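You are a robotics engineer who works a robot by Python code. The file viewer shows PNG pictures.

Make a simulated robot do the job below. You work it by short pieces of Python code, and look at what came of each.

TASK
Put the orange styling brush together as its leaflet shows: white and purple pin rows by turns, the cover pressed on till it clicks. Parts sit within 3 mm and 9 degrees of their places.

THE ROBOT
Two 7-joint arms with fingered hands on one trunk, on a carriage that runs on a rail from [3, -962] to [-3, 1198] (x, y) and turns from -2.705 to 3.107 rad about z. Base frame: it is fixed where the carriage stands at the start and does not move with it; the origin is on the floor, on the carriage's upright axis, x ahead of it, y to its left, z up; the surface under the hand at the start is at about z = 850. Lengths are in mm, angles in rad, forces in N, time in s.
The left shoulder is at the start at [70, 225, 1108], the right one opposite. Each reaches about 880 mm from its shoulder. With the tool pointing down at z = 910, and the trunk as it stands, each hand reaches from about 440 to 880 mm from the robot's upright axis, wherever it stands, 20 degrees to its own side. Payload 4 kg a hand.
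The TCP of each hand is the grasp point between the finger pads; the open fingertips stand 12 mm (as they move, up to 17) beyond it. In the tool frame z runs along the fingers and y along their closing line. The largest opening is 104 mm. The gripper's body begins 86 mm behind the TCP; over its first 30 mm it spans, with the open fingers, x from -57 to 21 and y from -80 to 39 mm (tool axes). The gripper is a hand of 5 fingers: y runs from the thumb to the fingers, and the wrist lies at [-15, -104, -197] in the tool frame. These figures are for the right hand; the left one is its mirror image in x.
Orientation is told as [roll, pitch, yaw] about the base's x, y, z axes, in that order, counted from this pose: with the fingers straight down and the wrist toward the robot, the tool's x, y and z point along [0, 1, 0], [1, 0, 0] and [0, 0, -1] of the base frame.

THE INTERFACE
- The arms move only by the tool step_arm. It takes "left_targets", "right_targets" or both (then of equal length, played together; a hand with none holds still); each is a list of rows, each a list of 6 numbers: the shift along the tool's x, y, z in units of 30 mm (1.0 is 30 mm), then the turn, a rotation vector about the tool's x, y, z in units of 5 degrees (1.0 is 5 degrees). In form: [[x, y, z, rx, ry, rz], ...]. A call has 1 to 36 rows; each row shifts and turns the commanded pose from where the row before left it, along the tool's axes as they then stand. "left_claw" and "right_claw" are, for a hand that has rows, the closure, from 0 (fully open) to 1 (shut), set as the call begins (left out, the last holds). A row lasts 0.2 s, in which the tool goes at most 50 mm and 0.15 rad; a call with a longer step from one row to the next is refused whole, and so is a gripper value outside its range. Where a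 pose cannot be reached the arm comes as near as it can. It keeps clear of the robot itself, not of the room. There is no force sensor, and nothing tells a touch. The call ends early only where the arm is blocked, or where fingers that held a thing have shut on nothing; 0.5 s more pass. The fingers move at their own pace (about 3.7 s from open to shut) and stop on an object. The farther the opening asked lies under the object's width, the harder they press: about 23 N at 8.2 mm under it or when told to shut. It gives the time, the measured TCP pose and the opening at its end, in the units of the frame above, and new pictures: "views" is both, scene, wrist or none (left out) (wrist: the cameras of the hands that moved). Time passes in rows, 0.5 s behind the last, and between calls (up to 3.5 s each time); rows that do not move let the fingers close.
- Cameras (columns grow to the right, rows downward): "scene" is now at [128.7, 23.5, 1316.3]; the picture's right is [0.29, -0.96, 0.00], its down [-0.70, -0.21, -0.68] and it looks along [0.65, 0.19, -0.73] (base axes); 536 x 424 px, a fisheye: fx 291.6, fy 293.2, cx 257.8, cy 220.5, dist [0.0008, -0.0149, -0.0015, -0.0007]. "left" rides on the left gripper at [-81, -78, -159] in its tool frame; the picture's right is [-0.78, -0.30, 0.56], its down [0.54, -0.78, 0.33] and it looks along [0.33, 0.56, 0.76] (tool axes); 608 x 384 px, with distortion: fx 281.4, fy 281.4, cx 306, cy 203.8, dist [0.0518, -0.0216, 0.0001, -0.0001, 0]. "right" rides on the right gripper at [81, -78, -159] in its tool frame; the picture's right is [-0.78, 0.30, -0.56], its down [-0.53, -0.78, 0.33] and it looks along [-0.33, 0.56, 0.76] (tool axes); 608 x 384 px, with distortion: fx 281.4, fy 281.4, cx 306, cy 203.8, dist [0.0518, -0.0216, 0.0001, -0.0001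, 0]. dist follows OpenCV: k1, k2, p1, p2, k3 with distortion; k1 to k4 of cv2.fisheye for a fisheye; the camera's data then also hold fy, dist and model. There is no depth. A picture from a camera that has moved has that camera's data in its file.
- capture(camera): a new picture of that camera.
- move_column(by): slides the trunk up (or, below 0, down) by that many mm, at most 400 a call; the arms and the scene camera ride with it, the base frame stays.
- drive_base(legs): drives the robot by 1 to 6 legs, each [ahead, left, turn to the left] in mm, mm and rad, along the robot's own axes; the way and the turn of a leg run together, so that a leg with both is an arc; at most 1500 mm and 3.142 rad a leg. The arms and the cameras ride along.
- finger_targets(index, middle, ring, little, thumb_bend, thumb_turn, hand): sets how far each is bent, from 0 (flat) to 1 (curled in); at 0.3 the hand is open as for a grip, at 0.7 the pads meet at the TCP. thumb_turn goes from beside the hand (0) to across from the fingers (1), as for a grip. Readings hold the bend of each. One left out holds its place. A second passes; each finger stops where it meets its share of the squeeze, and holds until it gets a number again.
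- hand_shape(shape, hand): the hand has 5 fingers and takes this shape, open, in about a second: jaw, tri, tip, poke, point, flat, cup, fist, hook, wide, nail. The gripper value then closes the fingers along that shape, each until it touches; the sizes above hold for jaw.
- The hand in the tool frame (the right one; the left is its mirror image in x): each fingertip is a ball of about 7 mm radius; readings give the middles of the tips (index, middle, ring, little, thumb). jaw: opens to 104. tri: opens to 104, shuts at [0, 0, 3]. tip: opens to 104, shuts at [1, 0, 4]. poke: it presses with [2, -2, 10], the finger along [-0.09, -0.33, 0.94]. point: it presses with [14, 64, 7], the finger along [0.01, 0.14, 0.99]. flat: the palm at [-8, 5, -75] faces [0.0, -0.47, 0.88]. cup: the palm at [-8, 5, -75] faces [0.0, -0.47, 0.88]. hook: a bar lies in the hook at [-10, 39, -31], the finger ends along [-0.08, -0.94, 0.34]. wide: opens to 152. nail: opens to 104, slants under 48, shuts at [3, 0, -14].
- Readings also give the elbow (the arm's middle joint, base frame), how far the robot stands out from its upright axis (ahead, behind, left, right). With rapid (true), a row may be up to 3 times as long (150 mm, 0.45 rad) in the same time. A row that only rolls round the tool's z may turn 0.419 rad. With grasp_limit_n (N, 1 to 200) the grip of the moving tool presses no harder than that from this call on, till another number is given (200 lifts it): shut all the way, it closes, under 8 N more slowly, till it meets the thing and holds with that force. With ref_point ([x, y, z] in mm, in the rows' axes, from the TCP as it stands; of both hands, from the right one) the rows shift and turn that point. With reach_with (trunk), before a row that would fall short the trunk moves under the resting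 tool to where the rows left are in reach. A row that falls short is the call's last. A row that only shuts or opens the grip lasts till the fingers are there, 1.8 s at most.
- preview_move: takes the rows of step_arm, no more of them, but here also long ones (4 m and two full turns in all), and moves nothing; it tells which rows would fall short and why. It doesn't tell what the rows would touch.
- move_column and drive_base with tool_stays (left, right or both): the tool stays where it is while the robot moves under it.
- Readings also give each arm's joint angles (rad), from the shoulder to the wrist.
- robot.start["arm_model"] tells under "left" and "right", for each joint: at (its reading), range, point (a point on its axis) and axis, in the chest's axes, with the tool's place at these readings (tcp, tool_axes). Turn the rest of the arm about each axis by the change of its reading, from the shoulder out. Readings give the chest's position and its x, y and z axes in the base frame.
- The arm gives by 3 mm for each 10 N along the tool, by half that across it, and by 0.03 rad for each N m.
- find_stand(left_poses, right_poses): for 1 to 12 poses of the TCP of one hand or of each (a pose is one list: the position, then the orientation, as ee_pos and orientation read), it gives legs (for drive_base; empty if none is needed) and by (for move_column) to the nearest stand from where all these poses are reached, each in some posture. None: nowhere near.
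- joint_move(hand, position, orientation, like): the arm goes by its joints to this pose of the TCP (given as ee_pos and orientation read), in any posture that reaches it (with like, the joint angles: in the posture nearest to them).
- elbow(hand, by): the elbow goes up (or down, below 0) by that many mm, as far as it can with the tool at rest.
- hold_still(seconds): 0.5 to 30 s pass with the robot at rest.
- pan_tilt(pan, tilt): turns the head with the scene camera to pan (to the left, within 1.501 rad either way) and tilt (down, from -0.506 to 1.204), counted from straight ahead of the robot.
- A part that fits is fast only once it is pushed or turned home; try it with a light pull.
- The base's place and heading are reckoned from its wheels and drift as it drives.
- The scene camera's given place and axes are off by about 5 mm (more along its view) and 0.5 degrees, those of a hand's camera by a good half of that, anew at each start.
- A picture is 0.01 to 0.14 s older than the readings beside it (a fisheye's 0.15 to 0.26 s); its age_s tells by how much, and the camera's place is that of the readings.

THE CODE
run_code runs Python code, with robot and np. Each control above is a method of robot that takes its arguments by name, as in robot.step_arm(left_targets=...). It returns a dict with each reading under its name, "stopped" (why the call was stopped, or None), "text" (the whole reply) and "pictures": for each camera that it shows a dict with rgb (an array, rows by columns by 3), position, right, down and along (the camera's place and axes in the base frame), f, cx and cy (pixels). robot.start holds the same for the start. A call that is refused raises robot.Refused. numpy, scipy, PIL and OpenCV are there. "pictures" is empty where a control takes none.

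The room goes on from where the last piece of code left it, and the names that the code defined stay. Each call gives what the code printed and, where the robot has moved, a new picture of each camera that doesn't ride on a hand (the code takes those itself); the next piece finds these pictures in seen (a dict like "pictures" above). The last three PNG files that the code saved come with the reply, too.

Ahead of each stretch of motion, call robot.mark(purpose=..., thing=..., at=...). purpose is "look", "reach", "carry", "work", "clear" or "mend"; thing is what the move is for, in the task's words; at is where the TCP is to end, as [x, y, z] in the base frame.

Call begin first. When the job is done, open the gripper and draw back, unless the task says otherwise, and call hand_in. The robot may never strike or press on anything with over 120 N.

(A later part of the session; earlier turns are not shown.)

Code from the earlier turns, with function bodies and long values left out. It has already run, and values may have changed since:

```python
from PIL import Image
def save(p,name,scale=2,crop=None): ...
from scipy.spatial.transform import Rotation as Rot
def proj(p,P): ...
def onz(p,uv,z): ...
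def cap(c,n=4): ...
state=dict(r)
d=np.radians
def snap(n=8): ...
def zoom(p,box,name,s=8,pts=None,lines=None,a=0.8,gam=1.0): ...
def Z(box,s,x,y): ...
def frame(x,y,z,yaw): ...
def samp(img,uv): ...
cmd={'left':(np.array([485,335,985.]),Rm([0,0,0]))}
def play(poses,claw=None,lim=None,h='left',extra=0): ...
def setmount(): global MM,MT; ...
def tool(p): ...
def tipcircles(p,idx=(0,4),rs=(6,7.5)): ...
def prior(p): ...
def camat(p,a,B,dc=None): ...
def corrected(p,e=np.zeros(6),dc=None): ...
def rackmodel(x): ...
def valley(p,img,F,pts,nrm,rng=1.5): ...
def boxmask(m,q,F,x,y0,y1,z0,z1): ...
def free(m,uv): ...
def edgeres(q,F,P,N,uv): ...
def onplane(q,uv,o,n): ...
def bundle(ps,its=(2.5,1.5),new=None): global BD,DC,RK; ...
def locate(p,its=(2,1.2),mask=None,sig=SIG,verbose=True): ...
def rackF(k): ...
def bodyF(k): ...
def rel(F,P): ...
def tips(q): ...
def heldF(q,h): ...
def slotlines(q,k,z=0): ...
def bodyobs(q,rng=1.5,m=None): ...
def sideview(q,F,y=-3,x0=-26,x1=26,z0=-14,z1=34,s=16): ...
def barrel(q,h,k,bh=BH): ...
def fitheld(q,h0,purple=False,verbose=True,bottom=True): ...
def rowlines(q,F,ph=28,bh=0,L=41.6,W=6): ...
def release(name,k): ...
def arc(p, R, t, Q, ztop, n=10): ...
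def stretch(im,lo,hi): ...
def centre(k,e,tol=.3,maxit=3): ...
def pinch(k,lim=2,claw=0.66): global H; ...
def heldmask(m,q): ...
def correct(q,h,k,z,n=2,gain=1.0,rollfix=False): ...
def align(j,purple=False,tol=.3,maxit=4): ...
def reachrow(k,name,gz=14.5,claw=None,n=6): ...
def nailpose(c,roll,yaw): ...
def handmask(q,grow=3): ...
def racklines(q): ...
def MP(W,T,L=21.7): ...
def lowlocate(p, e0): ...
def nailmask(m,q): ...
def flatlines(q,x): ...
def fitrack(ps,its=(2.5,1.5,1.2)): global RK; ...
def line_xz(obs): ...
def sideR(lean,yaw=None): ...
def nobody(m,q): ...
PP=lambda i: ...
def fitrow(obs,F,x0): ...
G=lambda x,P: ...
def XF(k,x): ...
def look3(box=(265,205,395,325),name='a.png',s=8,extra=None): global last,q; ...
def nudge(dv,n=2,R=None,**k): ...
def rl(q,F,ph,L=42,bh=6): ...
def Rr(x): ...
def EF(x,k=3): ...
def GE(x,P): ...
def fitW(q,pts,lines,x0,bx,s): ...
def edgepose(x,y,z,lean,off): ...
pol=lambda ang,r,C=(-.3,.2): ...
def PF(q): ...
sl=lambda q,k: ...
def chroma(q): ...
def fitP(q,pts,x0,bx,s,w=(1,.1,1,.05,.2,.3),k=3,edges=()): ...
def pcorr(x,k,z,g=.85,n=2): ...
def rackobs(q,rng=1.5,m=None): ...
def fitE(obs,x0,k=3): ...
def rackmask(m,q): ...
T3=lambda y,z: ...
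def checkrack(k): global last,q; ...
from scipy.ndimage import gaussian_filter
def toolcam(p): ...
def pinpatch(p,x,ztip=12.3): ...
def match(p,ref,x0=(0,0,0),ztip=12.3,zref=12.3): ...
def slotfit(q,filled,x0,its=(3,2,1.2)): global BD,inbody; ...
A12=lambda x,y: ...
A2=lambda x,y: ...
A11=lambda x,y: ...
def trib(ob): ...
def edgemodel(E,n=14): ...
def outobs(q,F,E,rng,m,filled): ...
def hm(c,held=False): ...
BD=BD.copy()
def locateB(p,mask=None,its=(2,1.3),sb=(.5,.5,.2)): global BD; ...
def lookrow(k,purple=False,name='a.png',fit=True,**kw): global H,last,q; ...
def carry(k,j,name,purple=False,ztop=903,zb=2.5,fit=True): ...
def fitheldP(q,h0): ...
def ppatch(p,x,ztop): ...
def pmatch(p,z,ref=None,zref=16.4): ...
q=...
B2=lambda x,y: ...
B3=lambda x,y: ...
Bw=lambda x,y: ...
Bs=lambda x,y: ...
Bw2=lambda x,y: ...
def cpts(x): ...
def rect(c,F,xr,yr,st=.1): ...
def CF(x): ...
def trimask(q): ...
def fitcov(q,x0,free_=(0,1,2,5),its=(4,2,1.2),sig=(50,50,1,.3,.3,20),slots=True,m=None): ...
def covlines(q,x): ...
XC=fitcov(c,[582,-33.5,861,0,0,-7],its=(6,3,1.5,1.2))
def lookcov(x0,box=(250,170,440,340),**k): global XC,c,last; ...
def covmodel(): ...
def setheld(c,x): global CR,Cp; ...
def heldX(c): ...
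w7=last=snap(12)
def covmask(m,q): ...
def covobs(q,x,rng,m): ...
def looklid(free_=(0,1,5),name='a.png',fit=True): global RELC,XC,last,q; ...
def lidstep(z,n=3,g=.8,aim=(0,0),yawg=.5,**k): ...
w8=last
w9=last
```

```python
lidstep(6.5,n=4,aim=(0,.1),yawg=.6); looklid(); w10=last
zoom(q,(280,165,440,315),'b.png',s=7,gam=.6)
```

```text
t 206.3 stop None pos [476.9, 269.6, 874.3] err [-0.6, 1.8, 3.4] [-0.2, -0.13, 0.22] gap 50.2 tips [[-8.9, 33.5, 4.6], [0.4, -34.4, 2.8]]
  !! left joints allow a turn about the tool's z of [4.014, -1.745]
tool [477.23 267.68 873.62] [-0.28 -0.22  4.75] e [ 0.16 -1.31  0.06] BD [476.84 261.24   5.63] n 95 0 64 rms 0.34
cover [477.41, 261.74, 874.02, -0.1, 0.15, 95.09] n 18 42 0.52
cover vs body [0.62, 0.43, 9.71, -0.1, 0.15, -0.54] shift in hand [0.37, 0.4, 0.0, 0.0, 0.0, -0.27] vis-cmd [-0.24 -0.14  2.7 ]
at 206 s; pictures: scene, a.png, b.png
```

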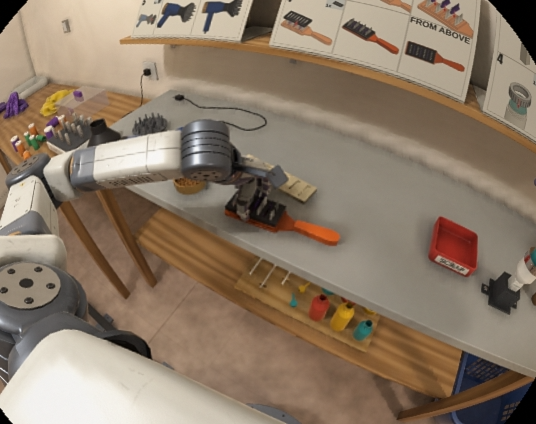

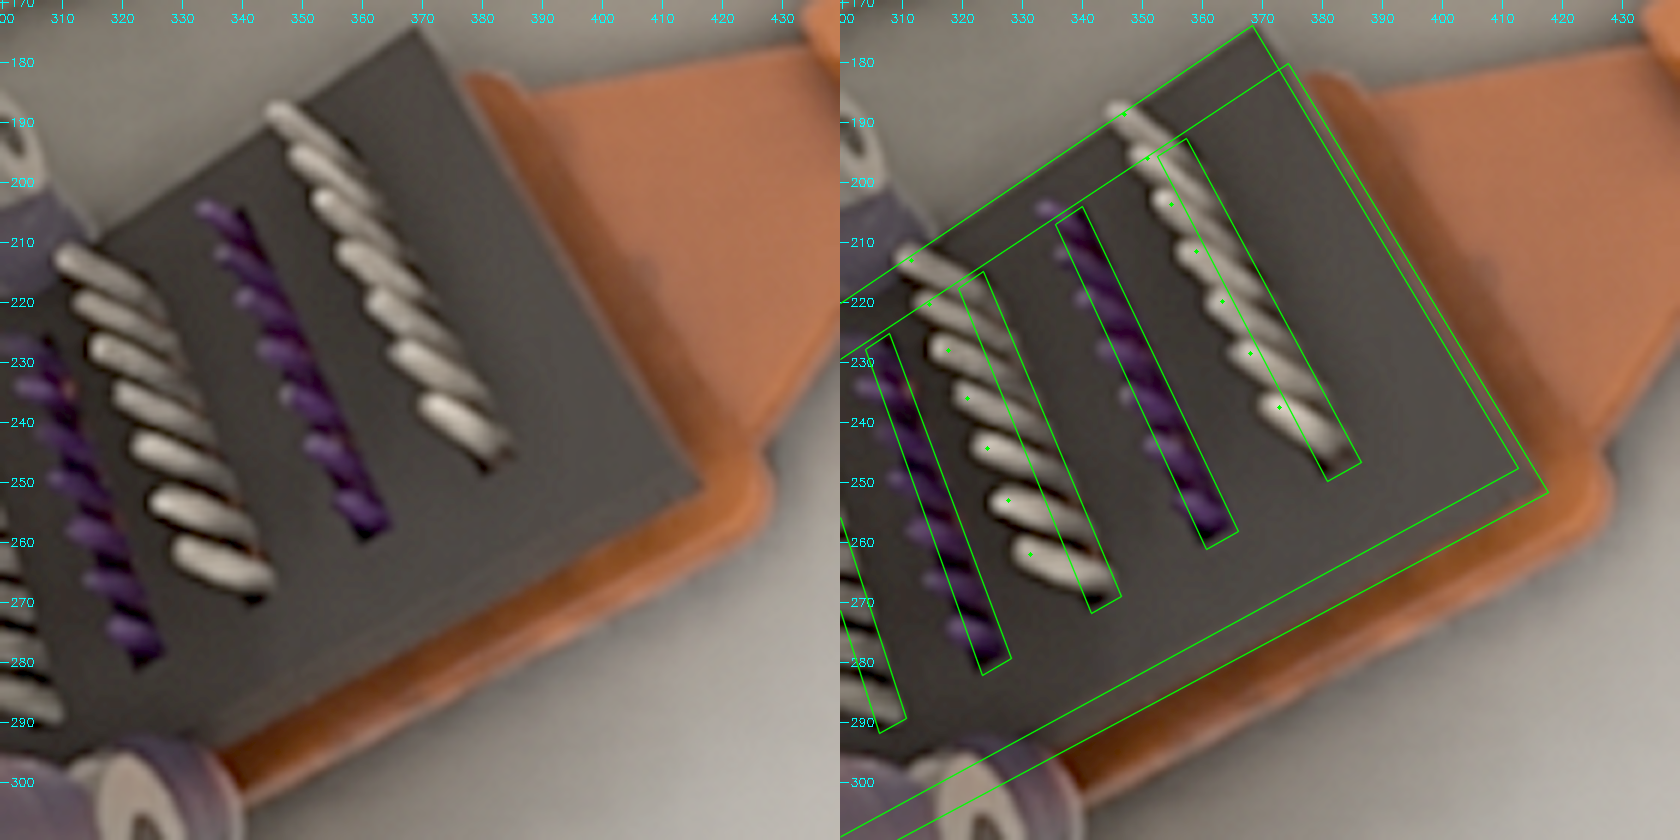

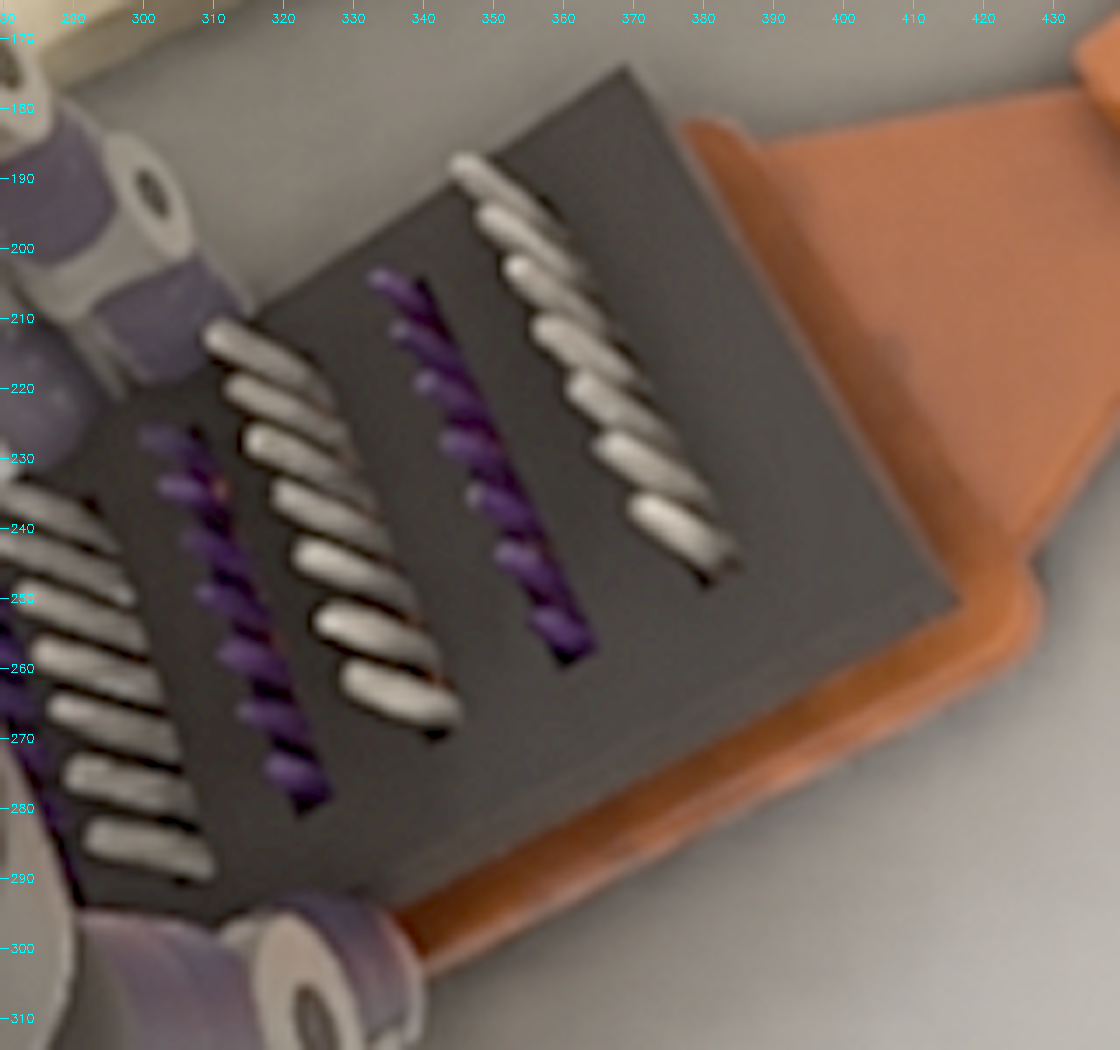

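```python
q8=corrected(w8,w8['e']); X8=heldX(q8); F8=CF(X8); B8=lambda x,y:Z((305,185),10,x,y)
def incov(q,X,uvs,z): return rel(CF(X),onz(q,uvs,z))
for nm,tp,co in (('j6',[(527,118),(567,190),(607,263),(648,345),(686,418),(729,507),(778,588)],[(487,113),(537,85),(817,620),(770,650)]),('j4',[(203,348),(228,420),(258,485),(285,565),(323,648),(352,720),(392,815)],[(150,335),(195,310),(428,845),(378,870)])):
    T=incov(q8,X8,[B8(*v) for v in tp],BD[2]+25.3); C=incov(q8,X8,[B8(*v) for v in co],X8[2]); print(nm,T.mean(0).round(2),C.mean(0).round(2),T[:,1].round(1),T[:,0].round(1))
    print('  tips in body',rel(frame(*w8['BD'][:4]),onz(q8,[B8(*v) for v in tp],BD[2]+25.3)).mean(0).round(2))
x6=fitcov(q,heldX(q),free_=range(6),its=(1.3,.9),sig=(1,1,2,2,2,1)); print((x6-heldX(q)).round(2))
Image.fromarray(np.hstack([zoom(x,(270,165,430,330),None,s=5,gam=.55) for x in (w9,w10)])).save('a.png')
dd=w10['rgb'].astype(float)-w9['rgb']; save(stretch(dd,-25,25),'b.png',6,(260,165,430,330))
s=cap('scene',10); zoom(s,(215,175,300,240),'c.png',s=12,gam=.7)
```

```text
j6 [-42.19  -0.63  -0.71] [-41.92   0.05  -0.12] [-19.  -12.8  -6.7  -0.3   5.2  11.6  17.5] [-42.3 -42.3 -42.4 -42.2 -42.1 -41.9 -42.1]
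  tips in body [  0.74 -41.65  25.3 ]
j4 [-14.53  -0.26  -0.63] [-13.98   0.09  -0.04] [-17.8 -12.   -6.5  -0.5   5.9  11.2  17.8] [-15.  -14.6 -14.7 -14.3 -14.5 -14.4 -14.3]
  tips in body [  0.24 -14.    25.3 ]
cover [477.48, 261.68, 874.53, 1.45, 0.1, 95.16] n 19 45 0.45
[ 0.44  0.34  0.51  1.55 -0.05 -0.21]
at 206 s; pictures: a.png, b.png, c.png
```

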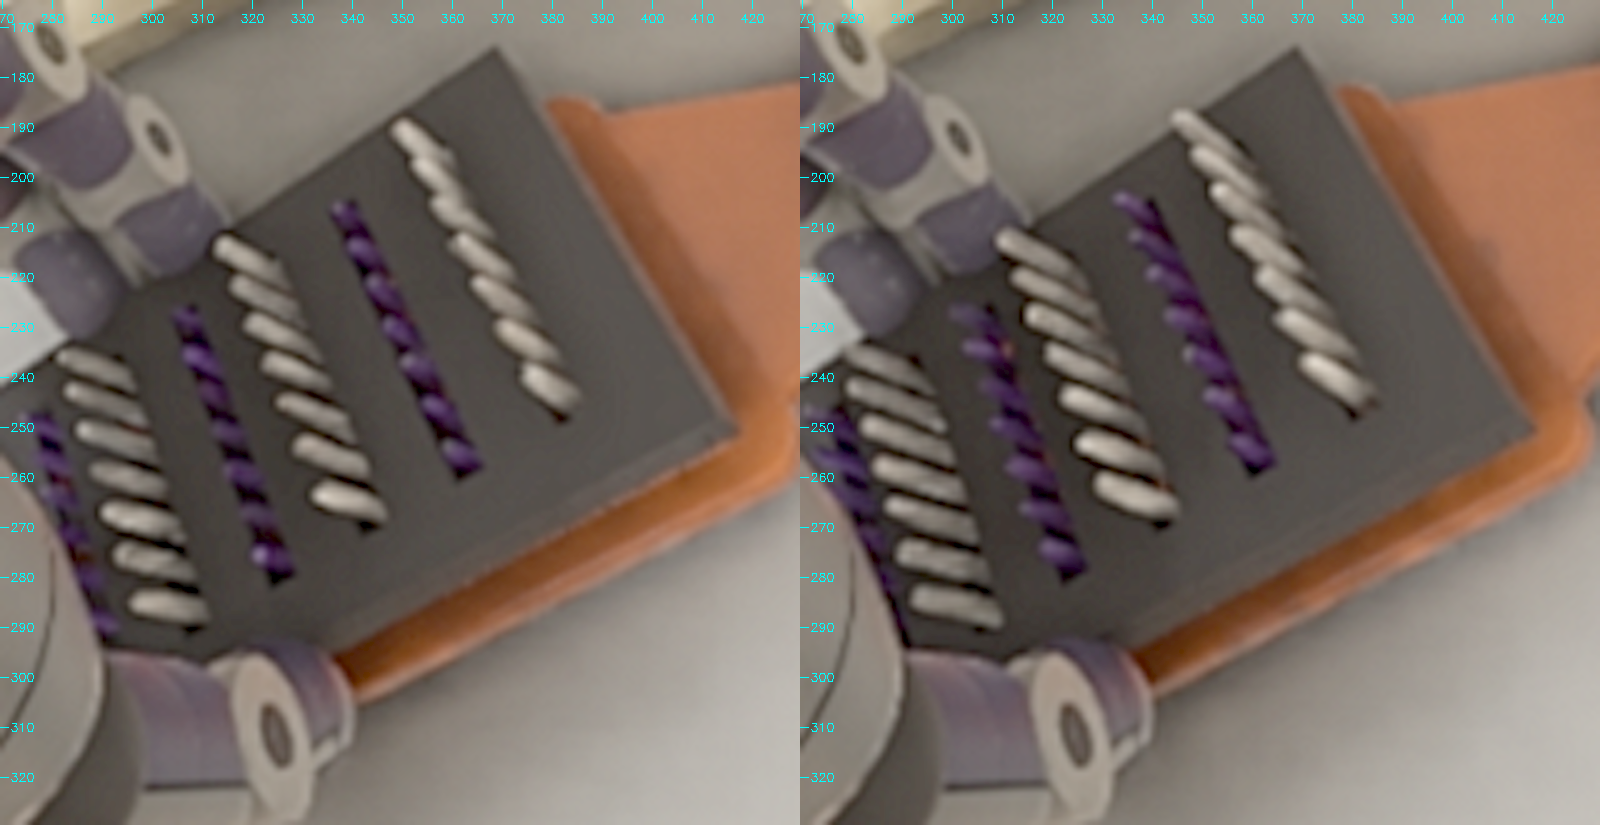

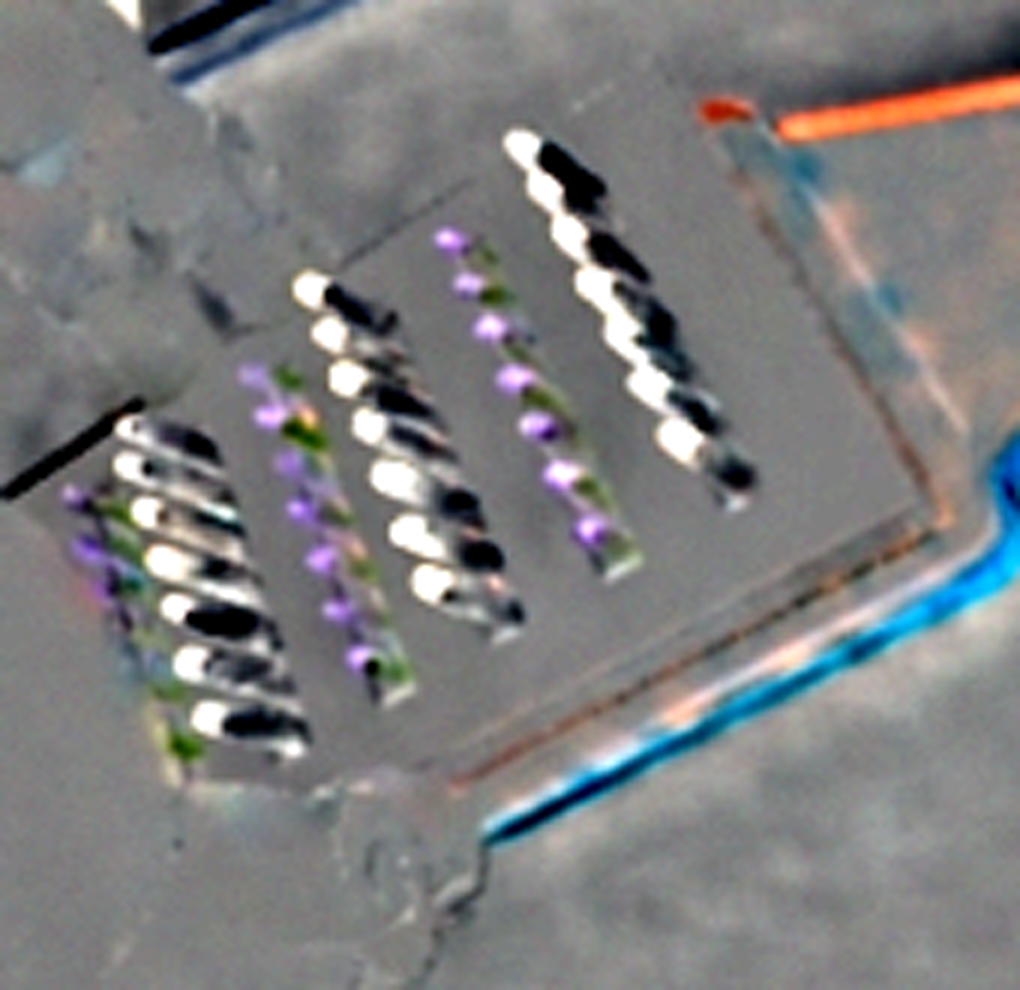

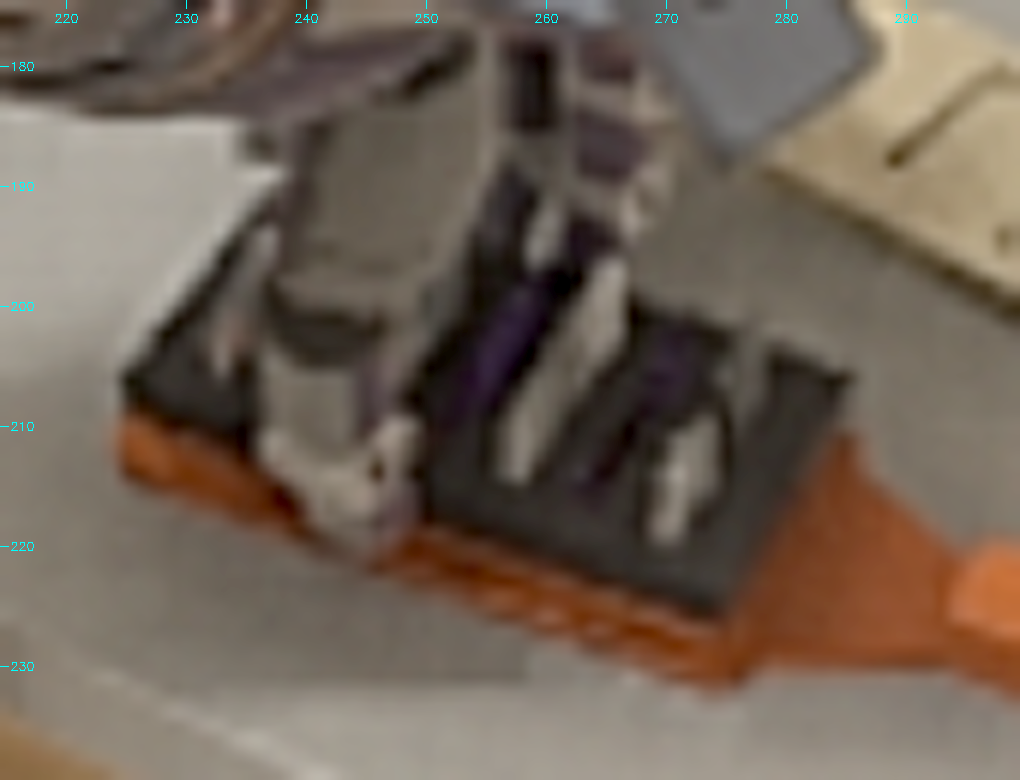

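```python
p,R=cmd['left']; Rb=Rot.from_euler('z',BD[3],degrees=True)
def lp(dx,dz,tilt,yaw=.3,dy=0): return (p+Rb.apply([dx+10*np.sin(d(tilt)),dy,dz]),(Rot.from_rotvec(Rb.apply(d([0,tilt,0])))*Rot.from_euler('z',yaw,degrees=True)).as_matrix()@R)
robot.mark(purpose="work",thing="cover, eased onto the body",at=[round(p[0]-1.8,1),round(p[1],1),870.5])
play([lp(0,2,1.5,.1),lp(-.3,3.5,3),lp(-1.1,3.5,3),lp(-1.5,2.6,2.4),lp(-1.7,1.4,1.4),lp(-1.8,.3,.5),lp(-1.8,-.3,0)],extra=1)
looklid(); w11=last
x6=fitcov(q,heldX(q),free_=range(6),its=(1.3,.9),sig=(1,1,2,2,2,1)); print((x6-heldX(q)).round(2))
dd=w11['rgb'].astype(float)-w9['rgb']; save(stretch(dd,-25,25),'b.png',6,(260,165,430,330))
```

```text
t 208.0 stop None pos [475.5, 267.9, 870.9] err [-0.2, 0.3, 0.3] [-0.17, 0.16, -0.08] gap 50.3 tips [[-8.2, 32.9, 4.7], [0.4, -34.4, 2.8]]
  !! left joints allow a turn about the tool's z of [4.014, -1.745]
tool [475.49 267.15 870.36] [-0.23  0.11  4.76] e [ 0.87 -0.65 -0.15] BD [475.75 261.08   5.68] n 97 0 63 rms 0.37
cover [475.13, 261.14, 870.76, 0.23, 0.1, 95.59] n 18 41 0.44
cover vs body [-0.61, 0.12, 6.44, 0.23, 0.1, -0.09] shift in hand [-0.17, 0.33, 0.0, 0.0, 0.0, 0.21] vis-cmd [-0.19 -0.49 -0.26]
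cover [475.32, 261.2, 870.36, 0.02, 0.6, 95.3] n 17 40 0.41
[ 0.02  0.39 -0.4  -0.21  0.5  -0.08]
at 208 s; pictures: scene, a.png, b.png
```

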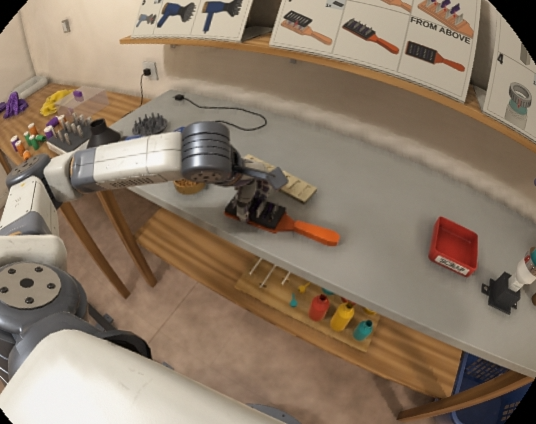

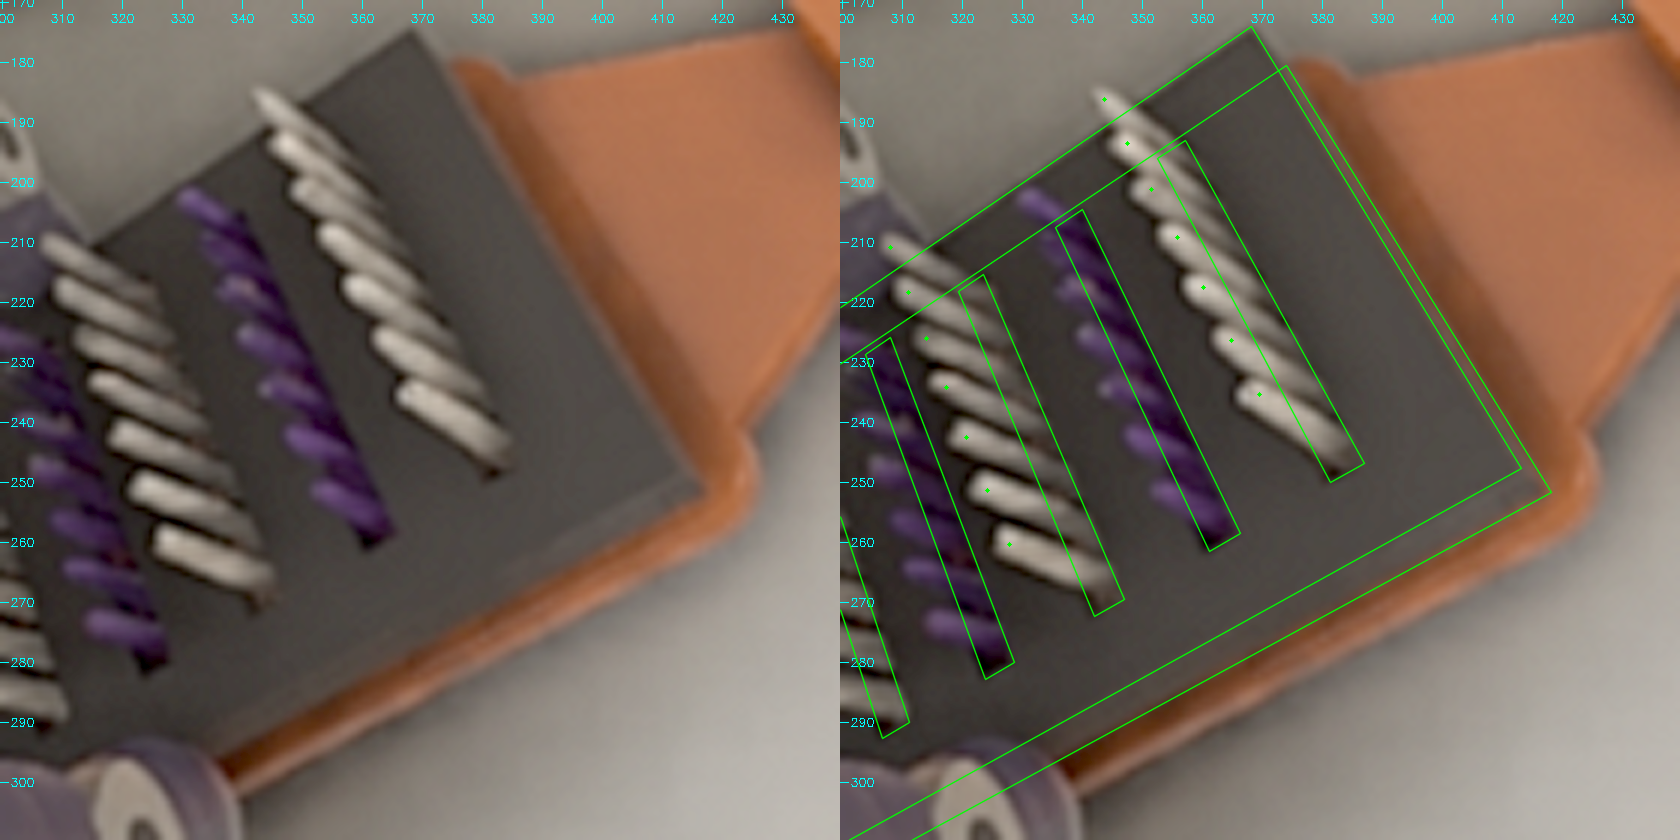

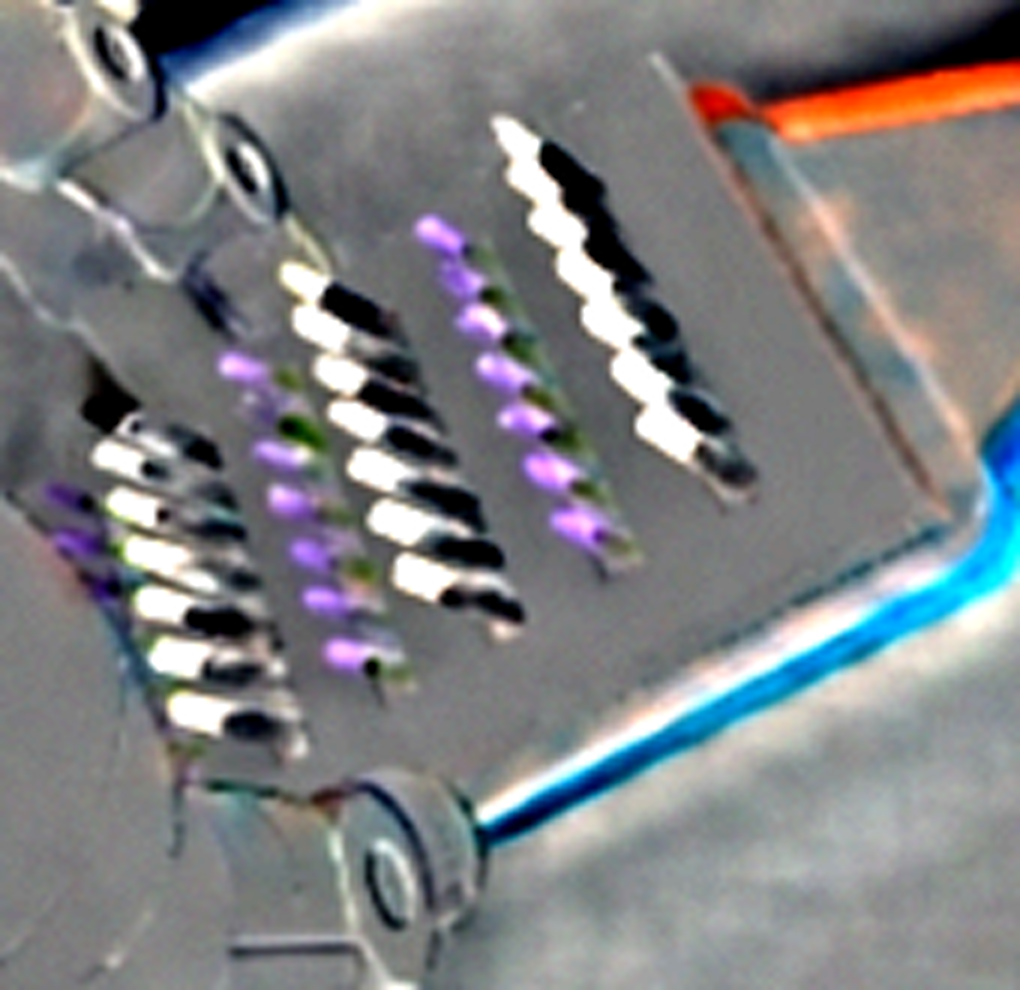

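```python
setheld(q,XC)
p,R=cmd['left']
robot.mark(purpose="work",thing="press the cover home",at=[round(p[0],1),round(p[1],1),866.5])
play([(p+Rb.apply([.2,0,-z]),R) for z in (1.5,3,4.5,6,7.3,8)],claw=0.66,lim=23,extra=2)
looklid(); w12=last
x6=fitcov(q,heldX(q),free_=range(6),its=(1.3,.9),sig=(1,1,2,2,2,1)); print((x6-heldX(q)).round(2))
dd=w12['rgb'].astype(float)-w11['rgb']; save(stretch(dd,-25,25),'b.png',6,(260,165,430,330)); print(state['left_fingertips'])
```

```text
t 209.7 stop None pos [475.0, 268.0, 867.7] err [-0.9, 0.3, 5.1] [-0.14, -0.24, -0.14] gap 47.6 tips [[-9.3, 31.3, 3.1], [0.4, -34.4, 2.8]]
  !! left joints allow a turn about the tool's z of [4.014, -1.745]
tool [475.42 267.13 867.19] [-0.35 -0.33  4.72] e [ 0.4  -0.62 -0.31] BD [475.4  261.13   5.55] n 97 0 63 rms 0.32
cover [475.64, 261.33, 867.6, -0.21, 0.23, 94.86] n 20 40 0.41
cover vs body [0.26, 0.18, 3.28, -0.21, 0.23, -0.69] shift in hand [0.6, 0.21, 0.0, 0.0, 0.0, -0.68] vis-cmd [-0.47 -0.53  4.57]
cover [475.38, 261.16, 868.03, -0.43, 0.42, 94.71] n 20 42 0.38
[ 0.33  0.04  0.43 -0.22  0.2  -0.83]
[[-9.3, 31.3, 3.1], [8.1, 31.5, 4.1], [24.5, -3.8, -65.7], [36.4, -7.1, -70.6], [0.4, -34.4, 2.8]]
at 210 s; pictures: scene, a.png, b.png
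```

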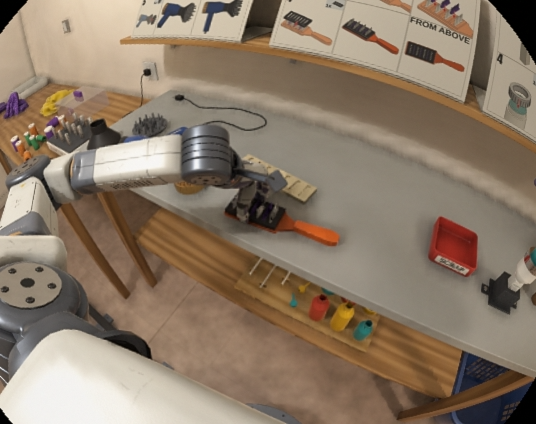

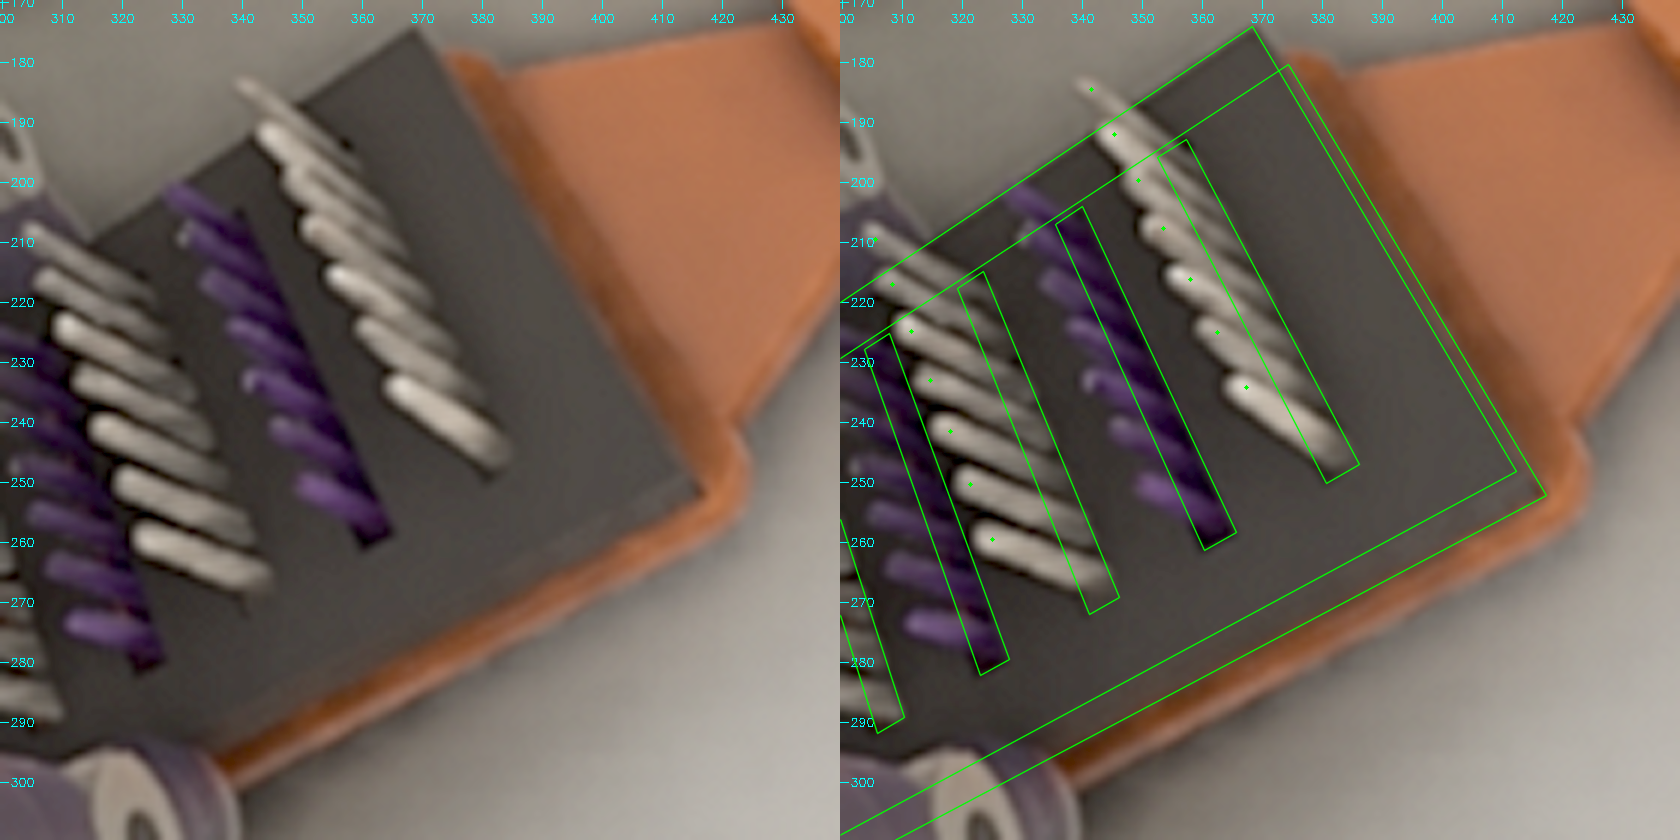

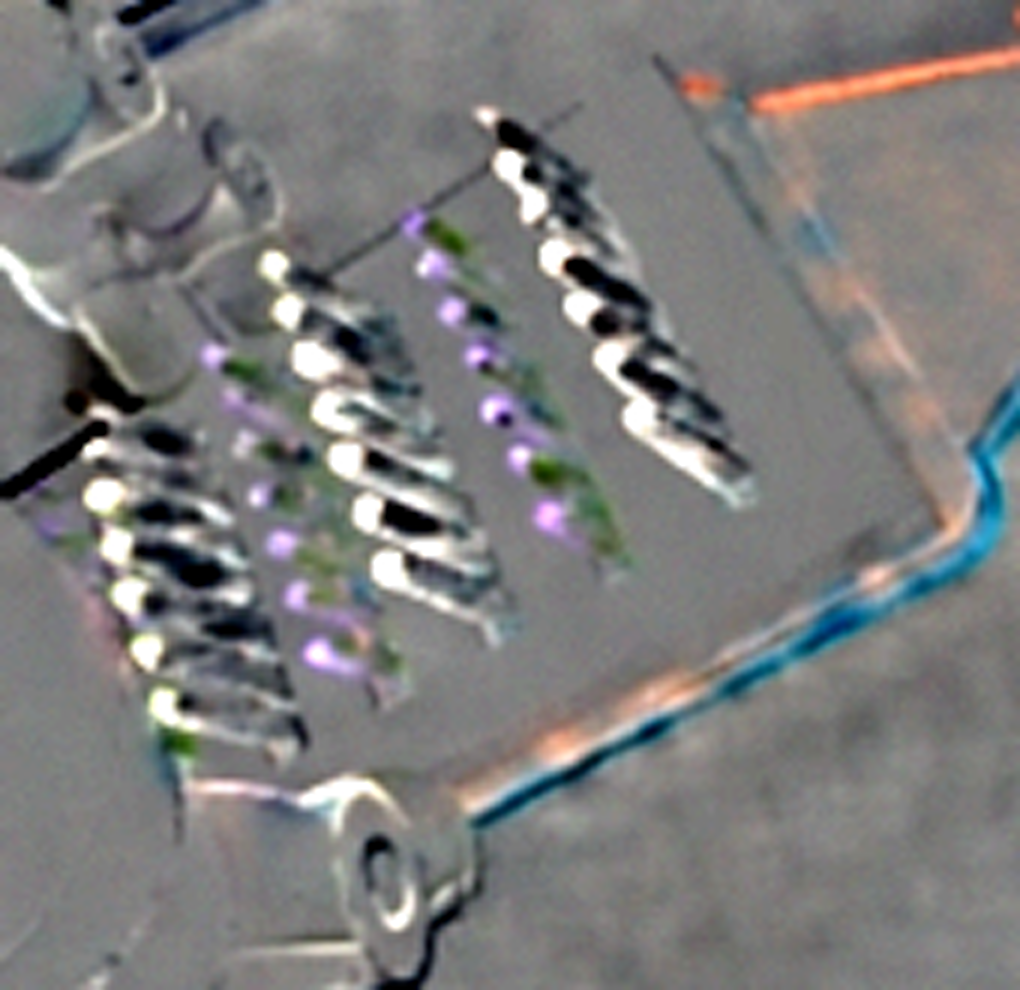

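```python
p,R=cmd['left']
play([(p+[0,0,-z],R) for z in (1.5,3,4.5)],extra=2)
looklid(); w13=last
x6=fitcov(q,heldX(q),free_=range(6),its=(1.3,.9),sig=(1,1,2,2,2,1)); print((x6-heldX(q)).round(2))
dd=w13['rgb'].astype(float)-w12['rgb']; save(stretch(dd,-25,25),'b.png',6,(260,165,430,330)); print(state['left_fingertips'])
```

```text
t 210.8 stop None pos [475.2, 267.3, 866.5] err [-0.7, -0.4, 8.4] [-0.0, -0.46, -0.14] gap 47.6 tips [[-8.4, 32.7, 4.7], [0.9, -34.8, 3.4]]
  !! left joints allow a turn about the tool's z of [4.014, -1.745]
tool [475.51 266.74 866.67] [-0.26 -0.55  4.79] e [ 0.31 -0.29 -0.11] BD [475.4  260.98   5.5 ] n 96 0 63 rms 0.27
cover [475.88, 261.33, 867.06, -0.43, 0.13, 95.04] n 18 43 0.55
cover vs body [0.52, 0.3, 2.74, -0.43, 0.13, -0.47] shift in hand [0.74, 0.6, 0.0, 0.0, 0.0, -0.58] vis-cmd [-0.38 -0.92  8.55]
cover [475.2, 260.92, 868.25, -0.58, 0.12, 94.9] n 18 41 0.42
[ 0.06  0.2   1.19 -0.15 -0.01 -0.72]
[[-8.4, 32.7, 4.7], [7.7, 31.5, 2.7], [24.5, -3.8, -65.7], [36.4, -7.1, -70.6], [0.9, -34.8, 3.4]]
at 211 s; pictures: scene, a.png, b.png
```

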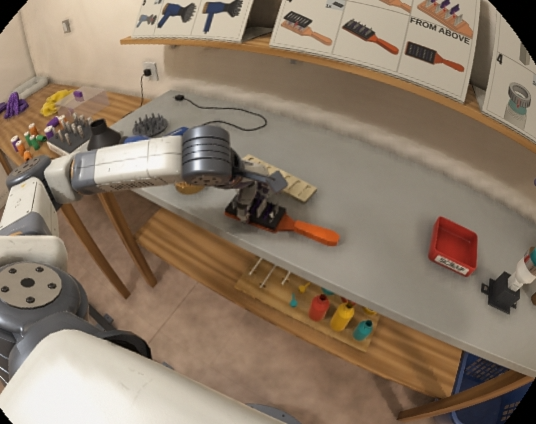

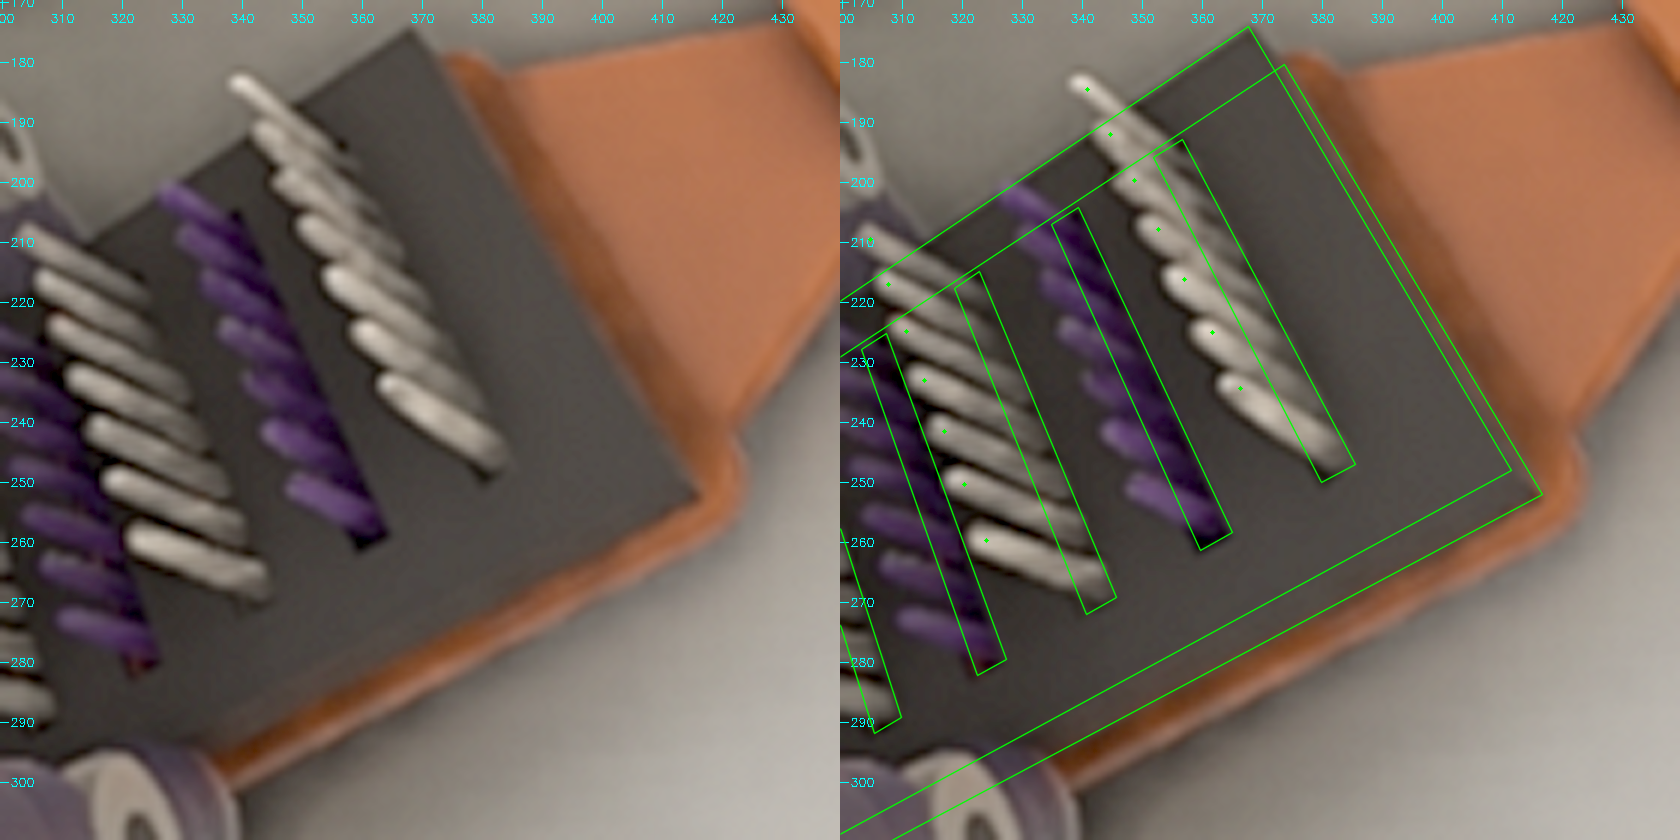

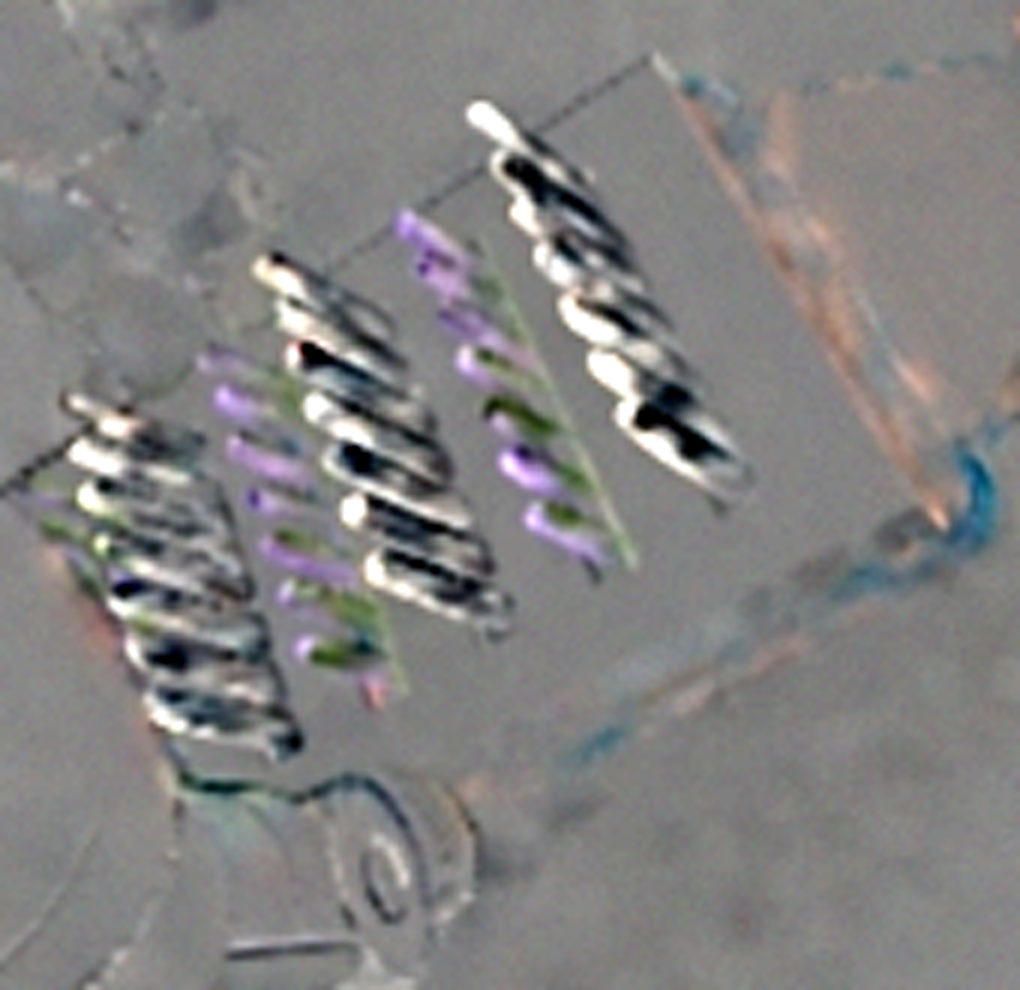

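```python
p,R=cmd['left']; pl=np.array([p[0],p[1],871.0])
robot.mark(purpose="work",thing="light pull on the cover",at=pl.round(1).tolist())
play([(np.array([p[0],p[1],z]),R) for z in (861,864.5,867,869,871)],extra=1)
BDkeep=BD.copy()
looklid(); w14=last; BD=BDkeep
dd=w14['rgb'].astype(float)-w12['rgb']; save(stretch(dd,-25,25),'b.png',4,(260,90,560,330))
Image.fromarray(np.hstack([zoom(x,(300,170,440,310),None,s=6,gam=.6) for x in (w12,w14)])).save('a.png')
```

```text
t 212.2 stop None pos [475.3, 269.2, 870.9] err [-0.6, 1.5, -0.1] [-0.01, 0.29, -0.25] gap 47.0 tips [[-9.6, 33.1, 4.3], [-1.8, -32.7, 2.7]]
  !! left joints allow a turn about the tool's z of [4.014, -1.745]
tool [474.76 267.79 870.27] [-0.16  0.13  4.66] e [ 0.04 -1.03 -0.41] BD [475.95 261.53   6.04] n 97 0 63 rms 0.44
cover [474.87, 261.13, 870.66, 0.25, 0.02, 95.31] n 18 42 0.38
cover vs body [-1.12, -0.28, 6.34, 0.25, 0.02, -0.73] shift in hand [0.49, -0.65, 0.0, 0.0, 0.0, -0.17] vis-cmd [-1.12  0.13 -0.73]
at 212 s; pictures: scene, b.png, a.png
```

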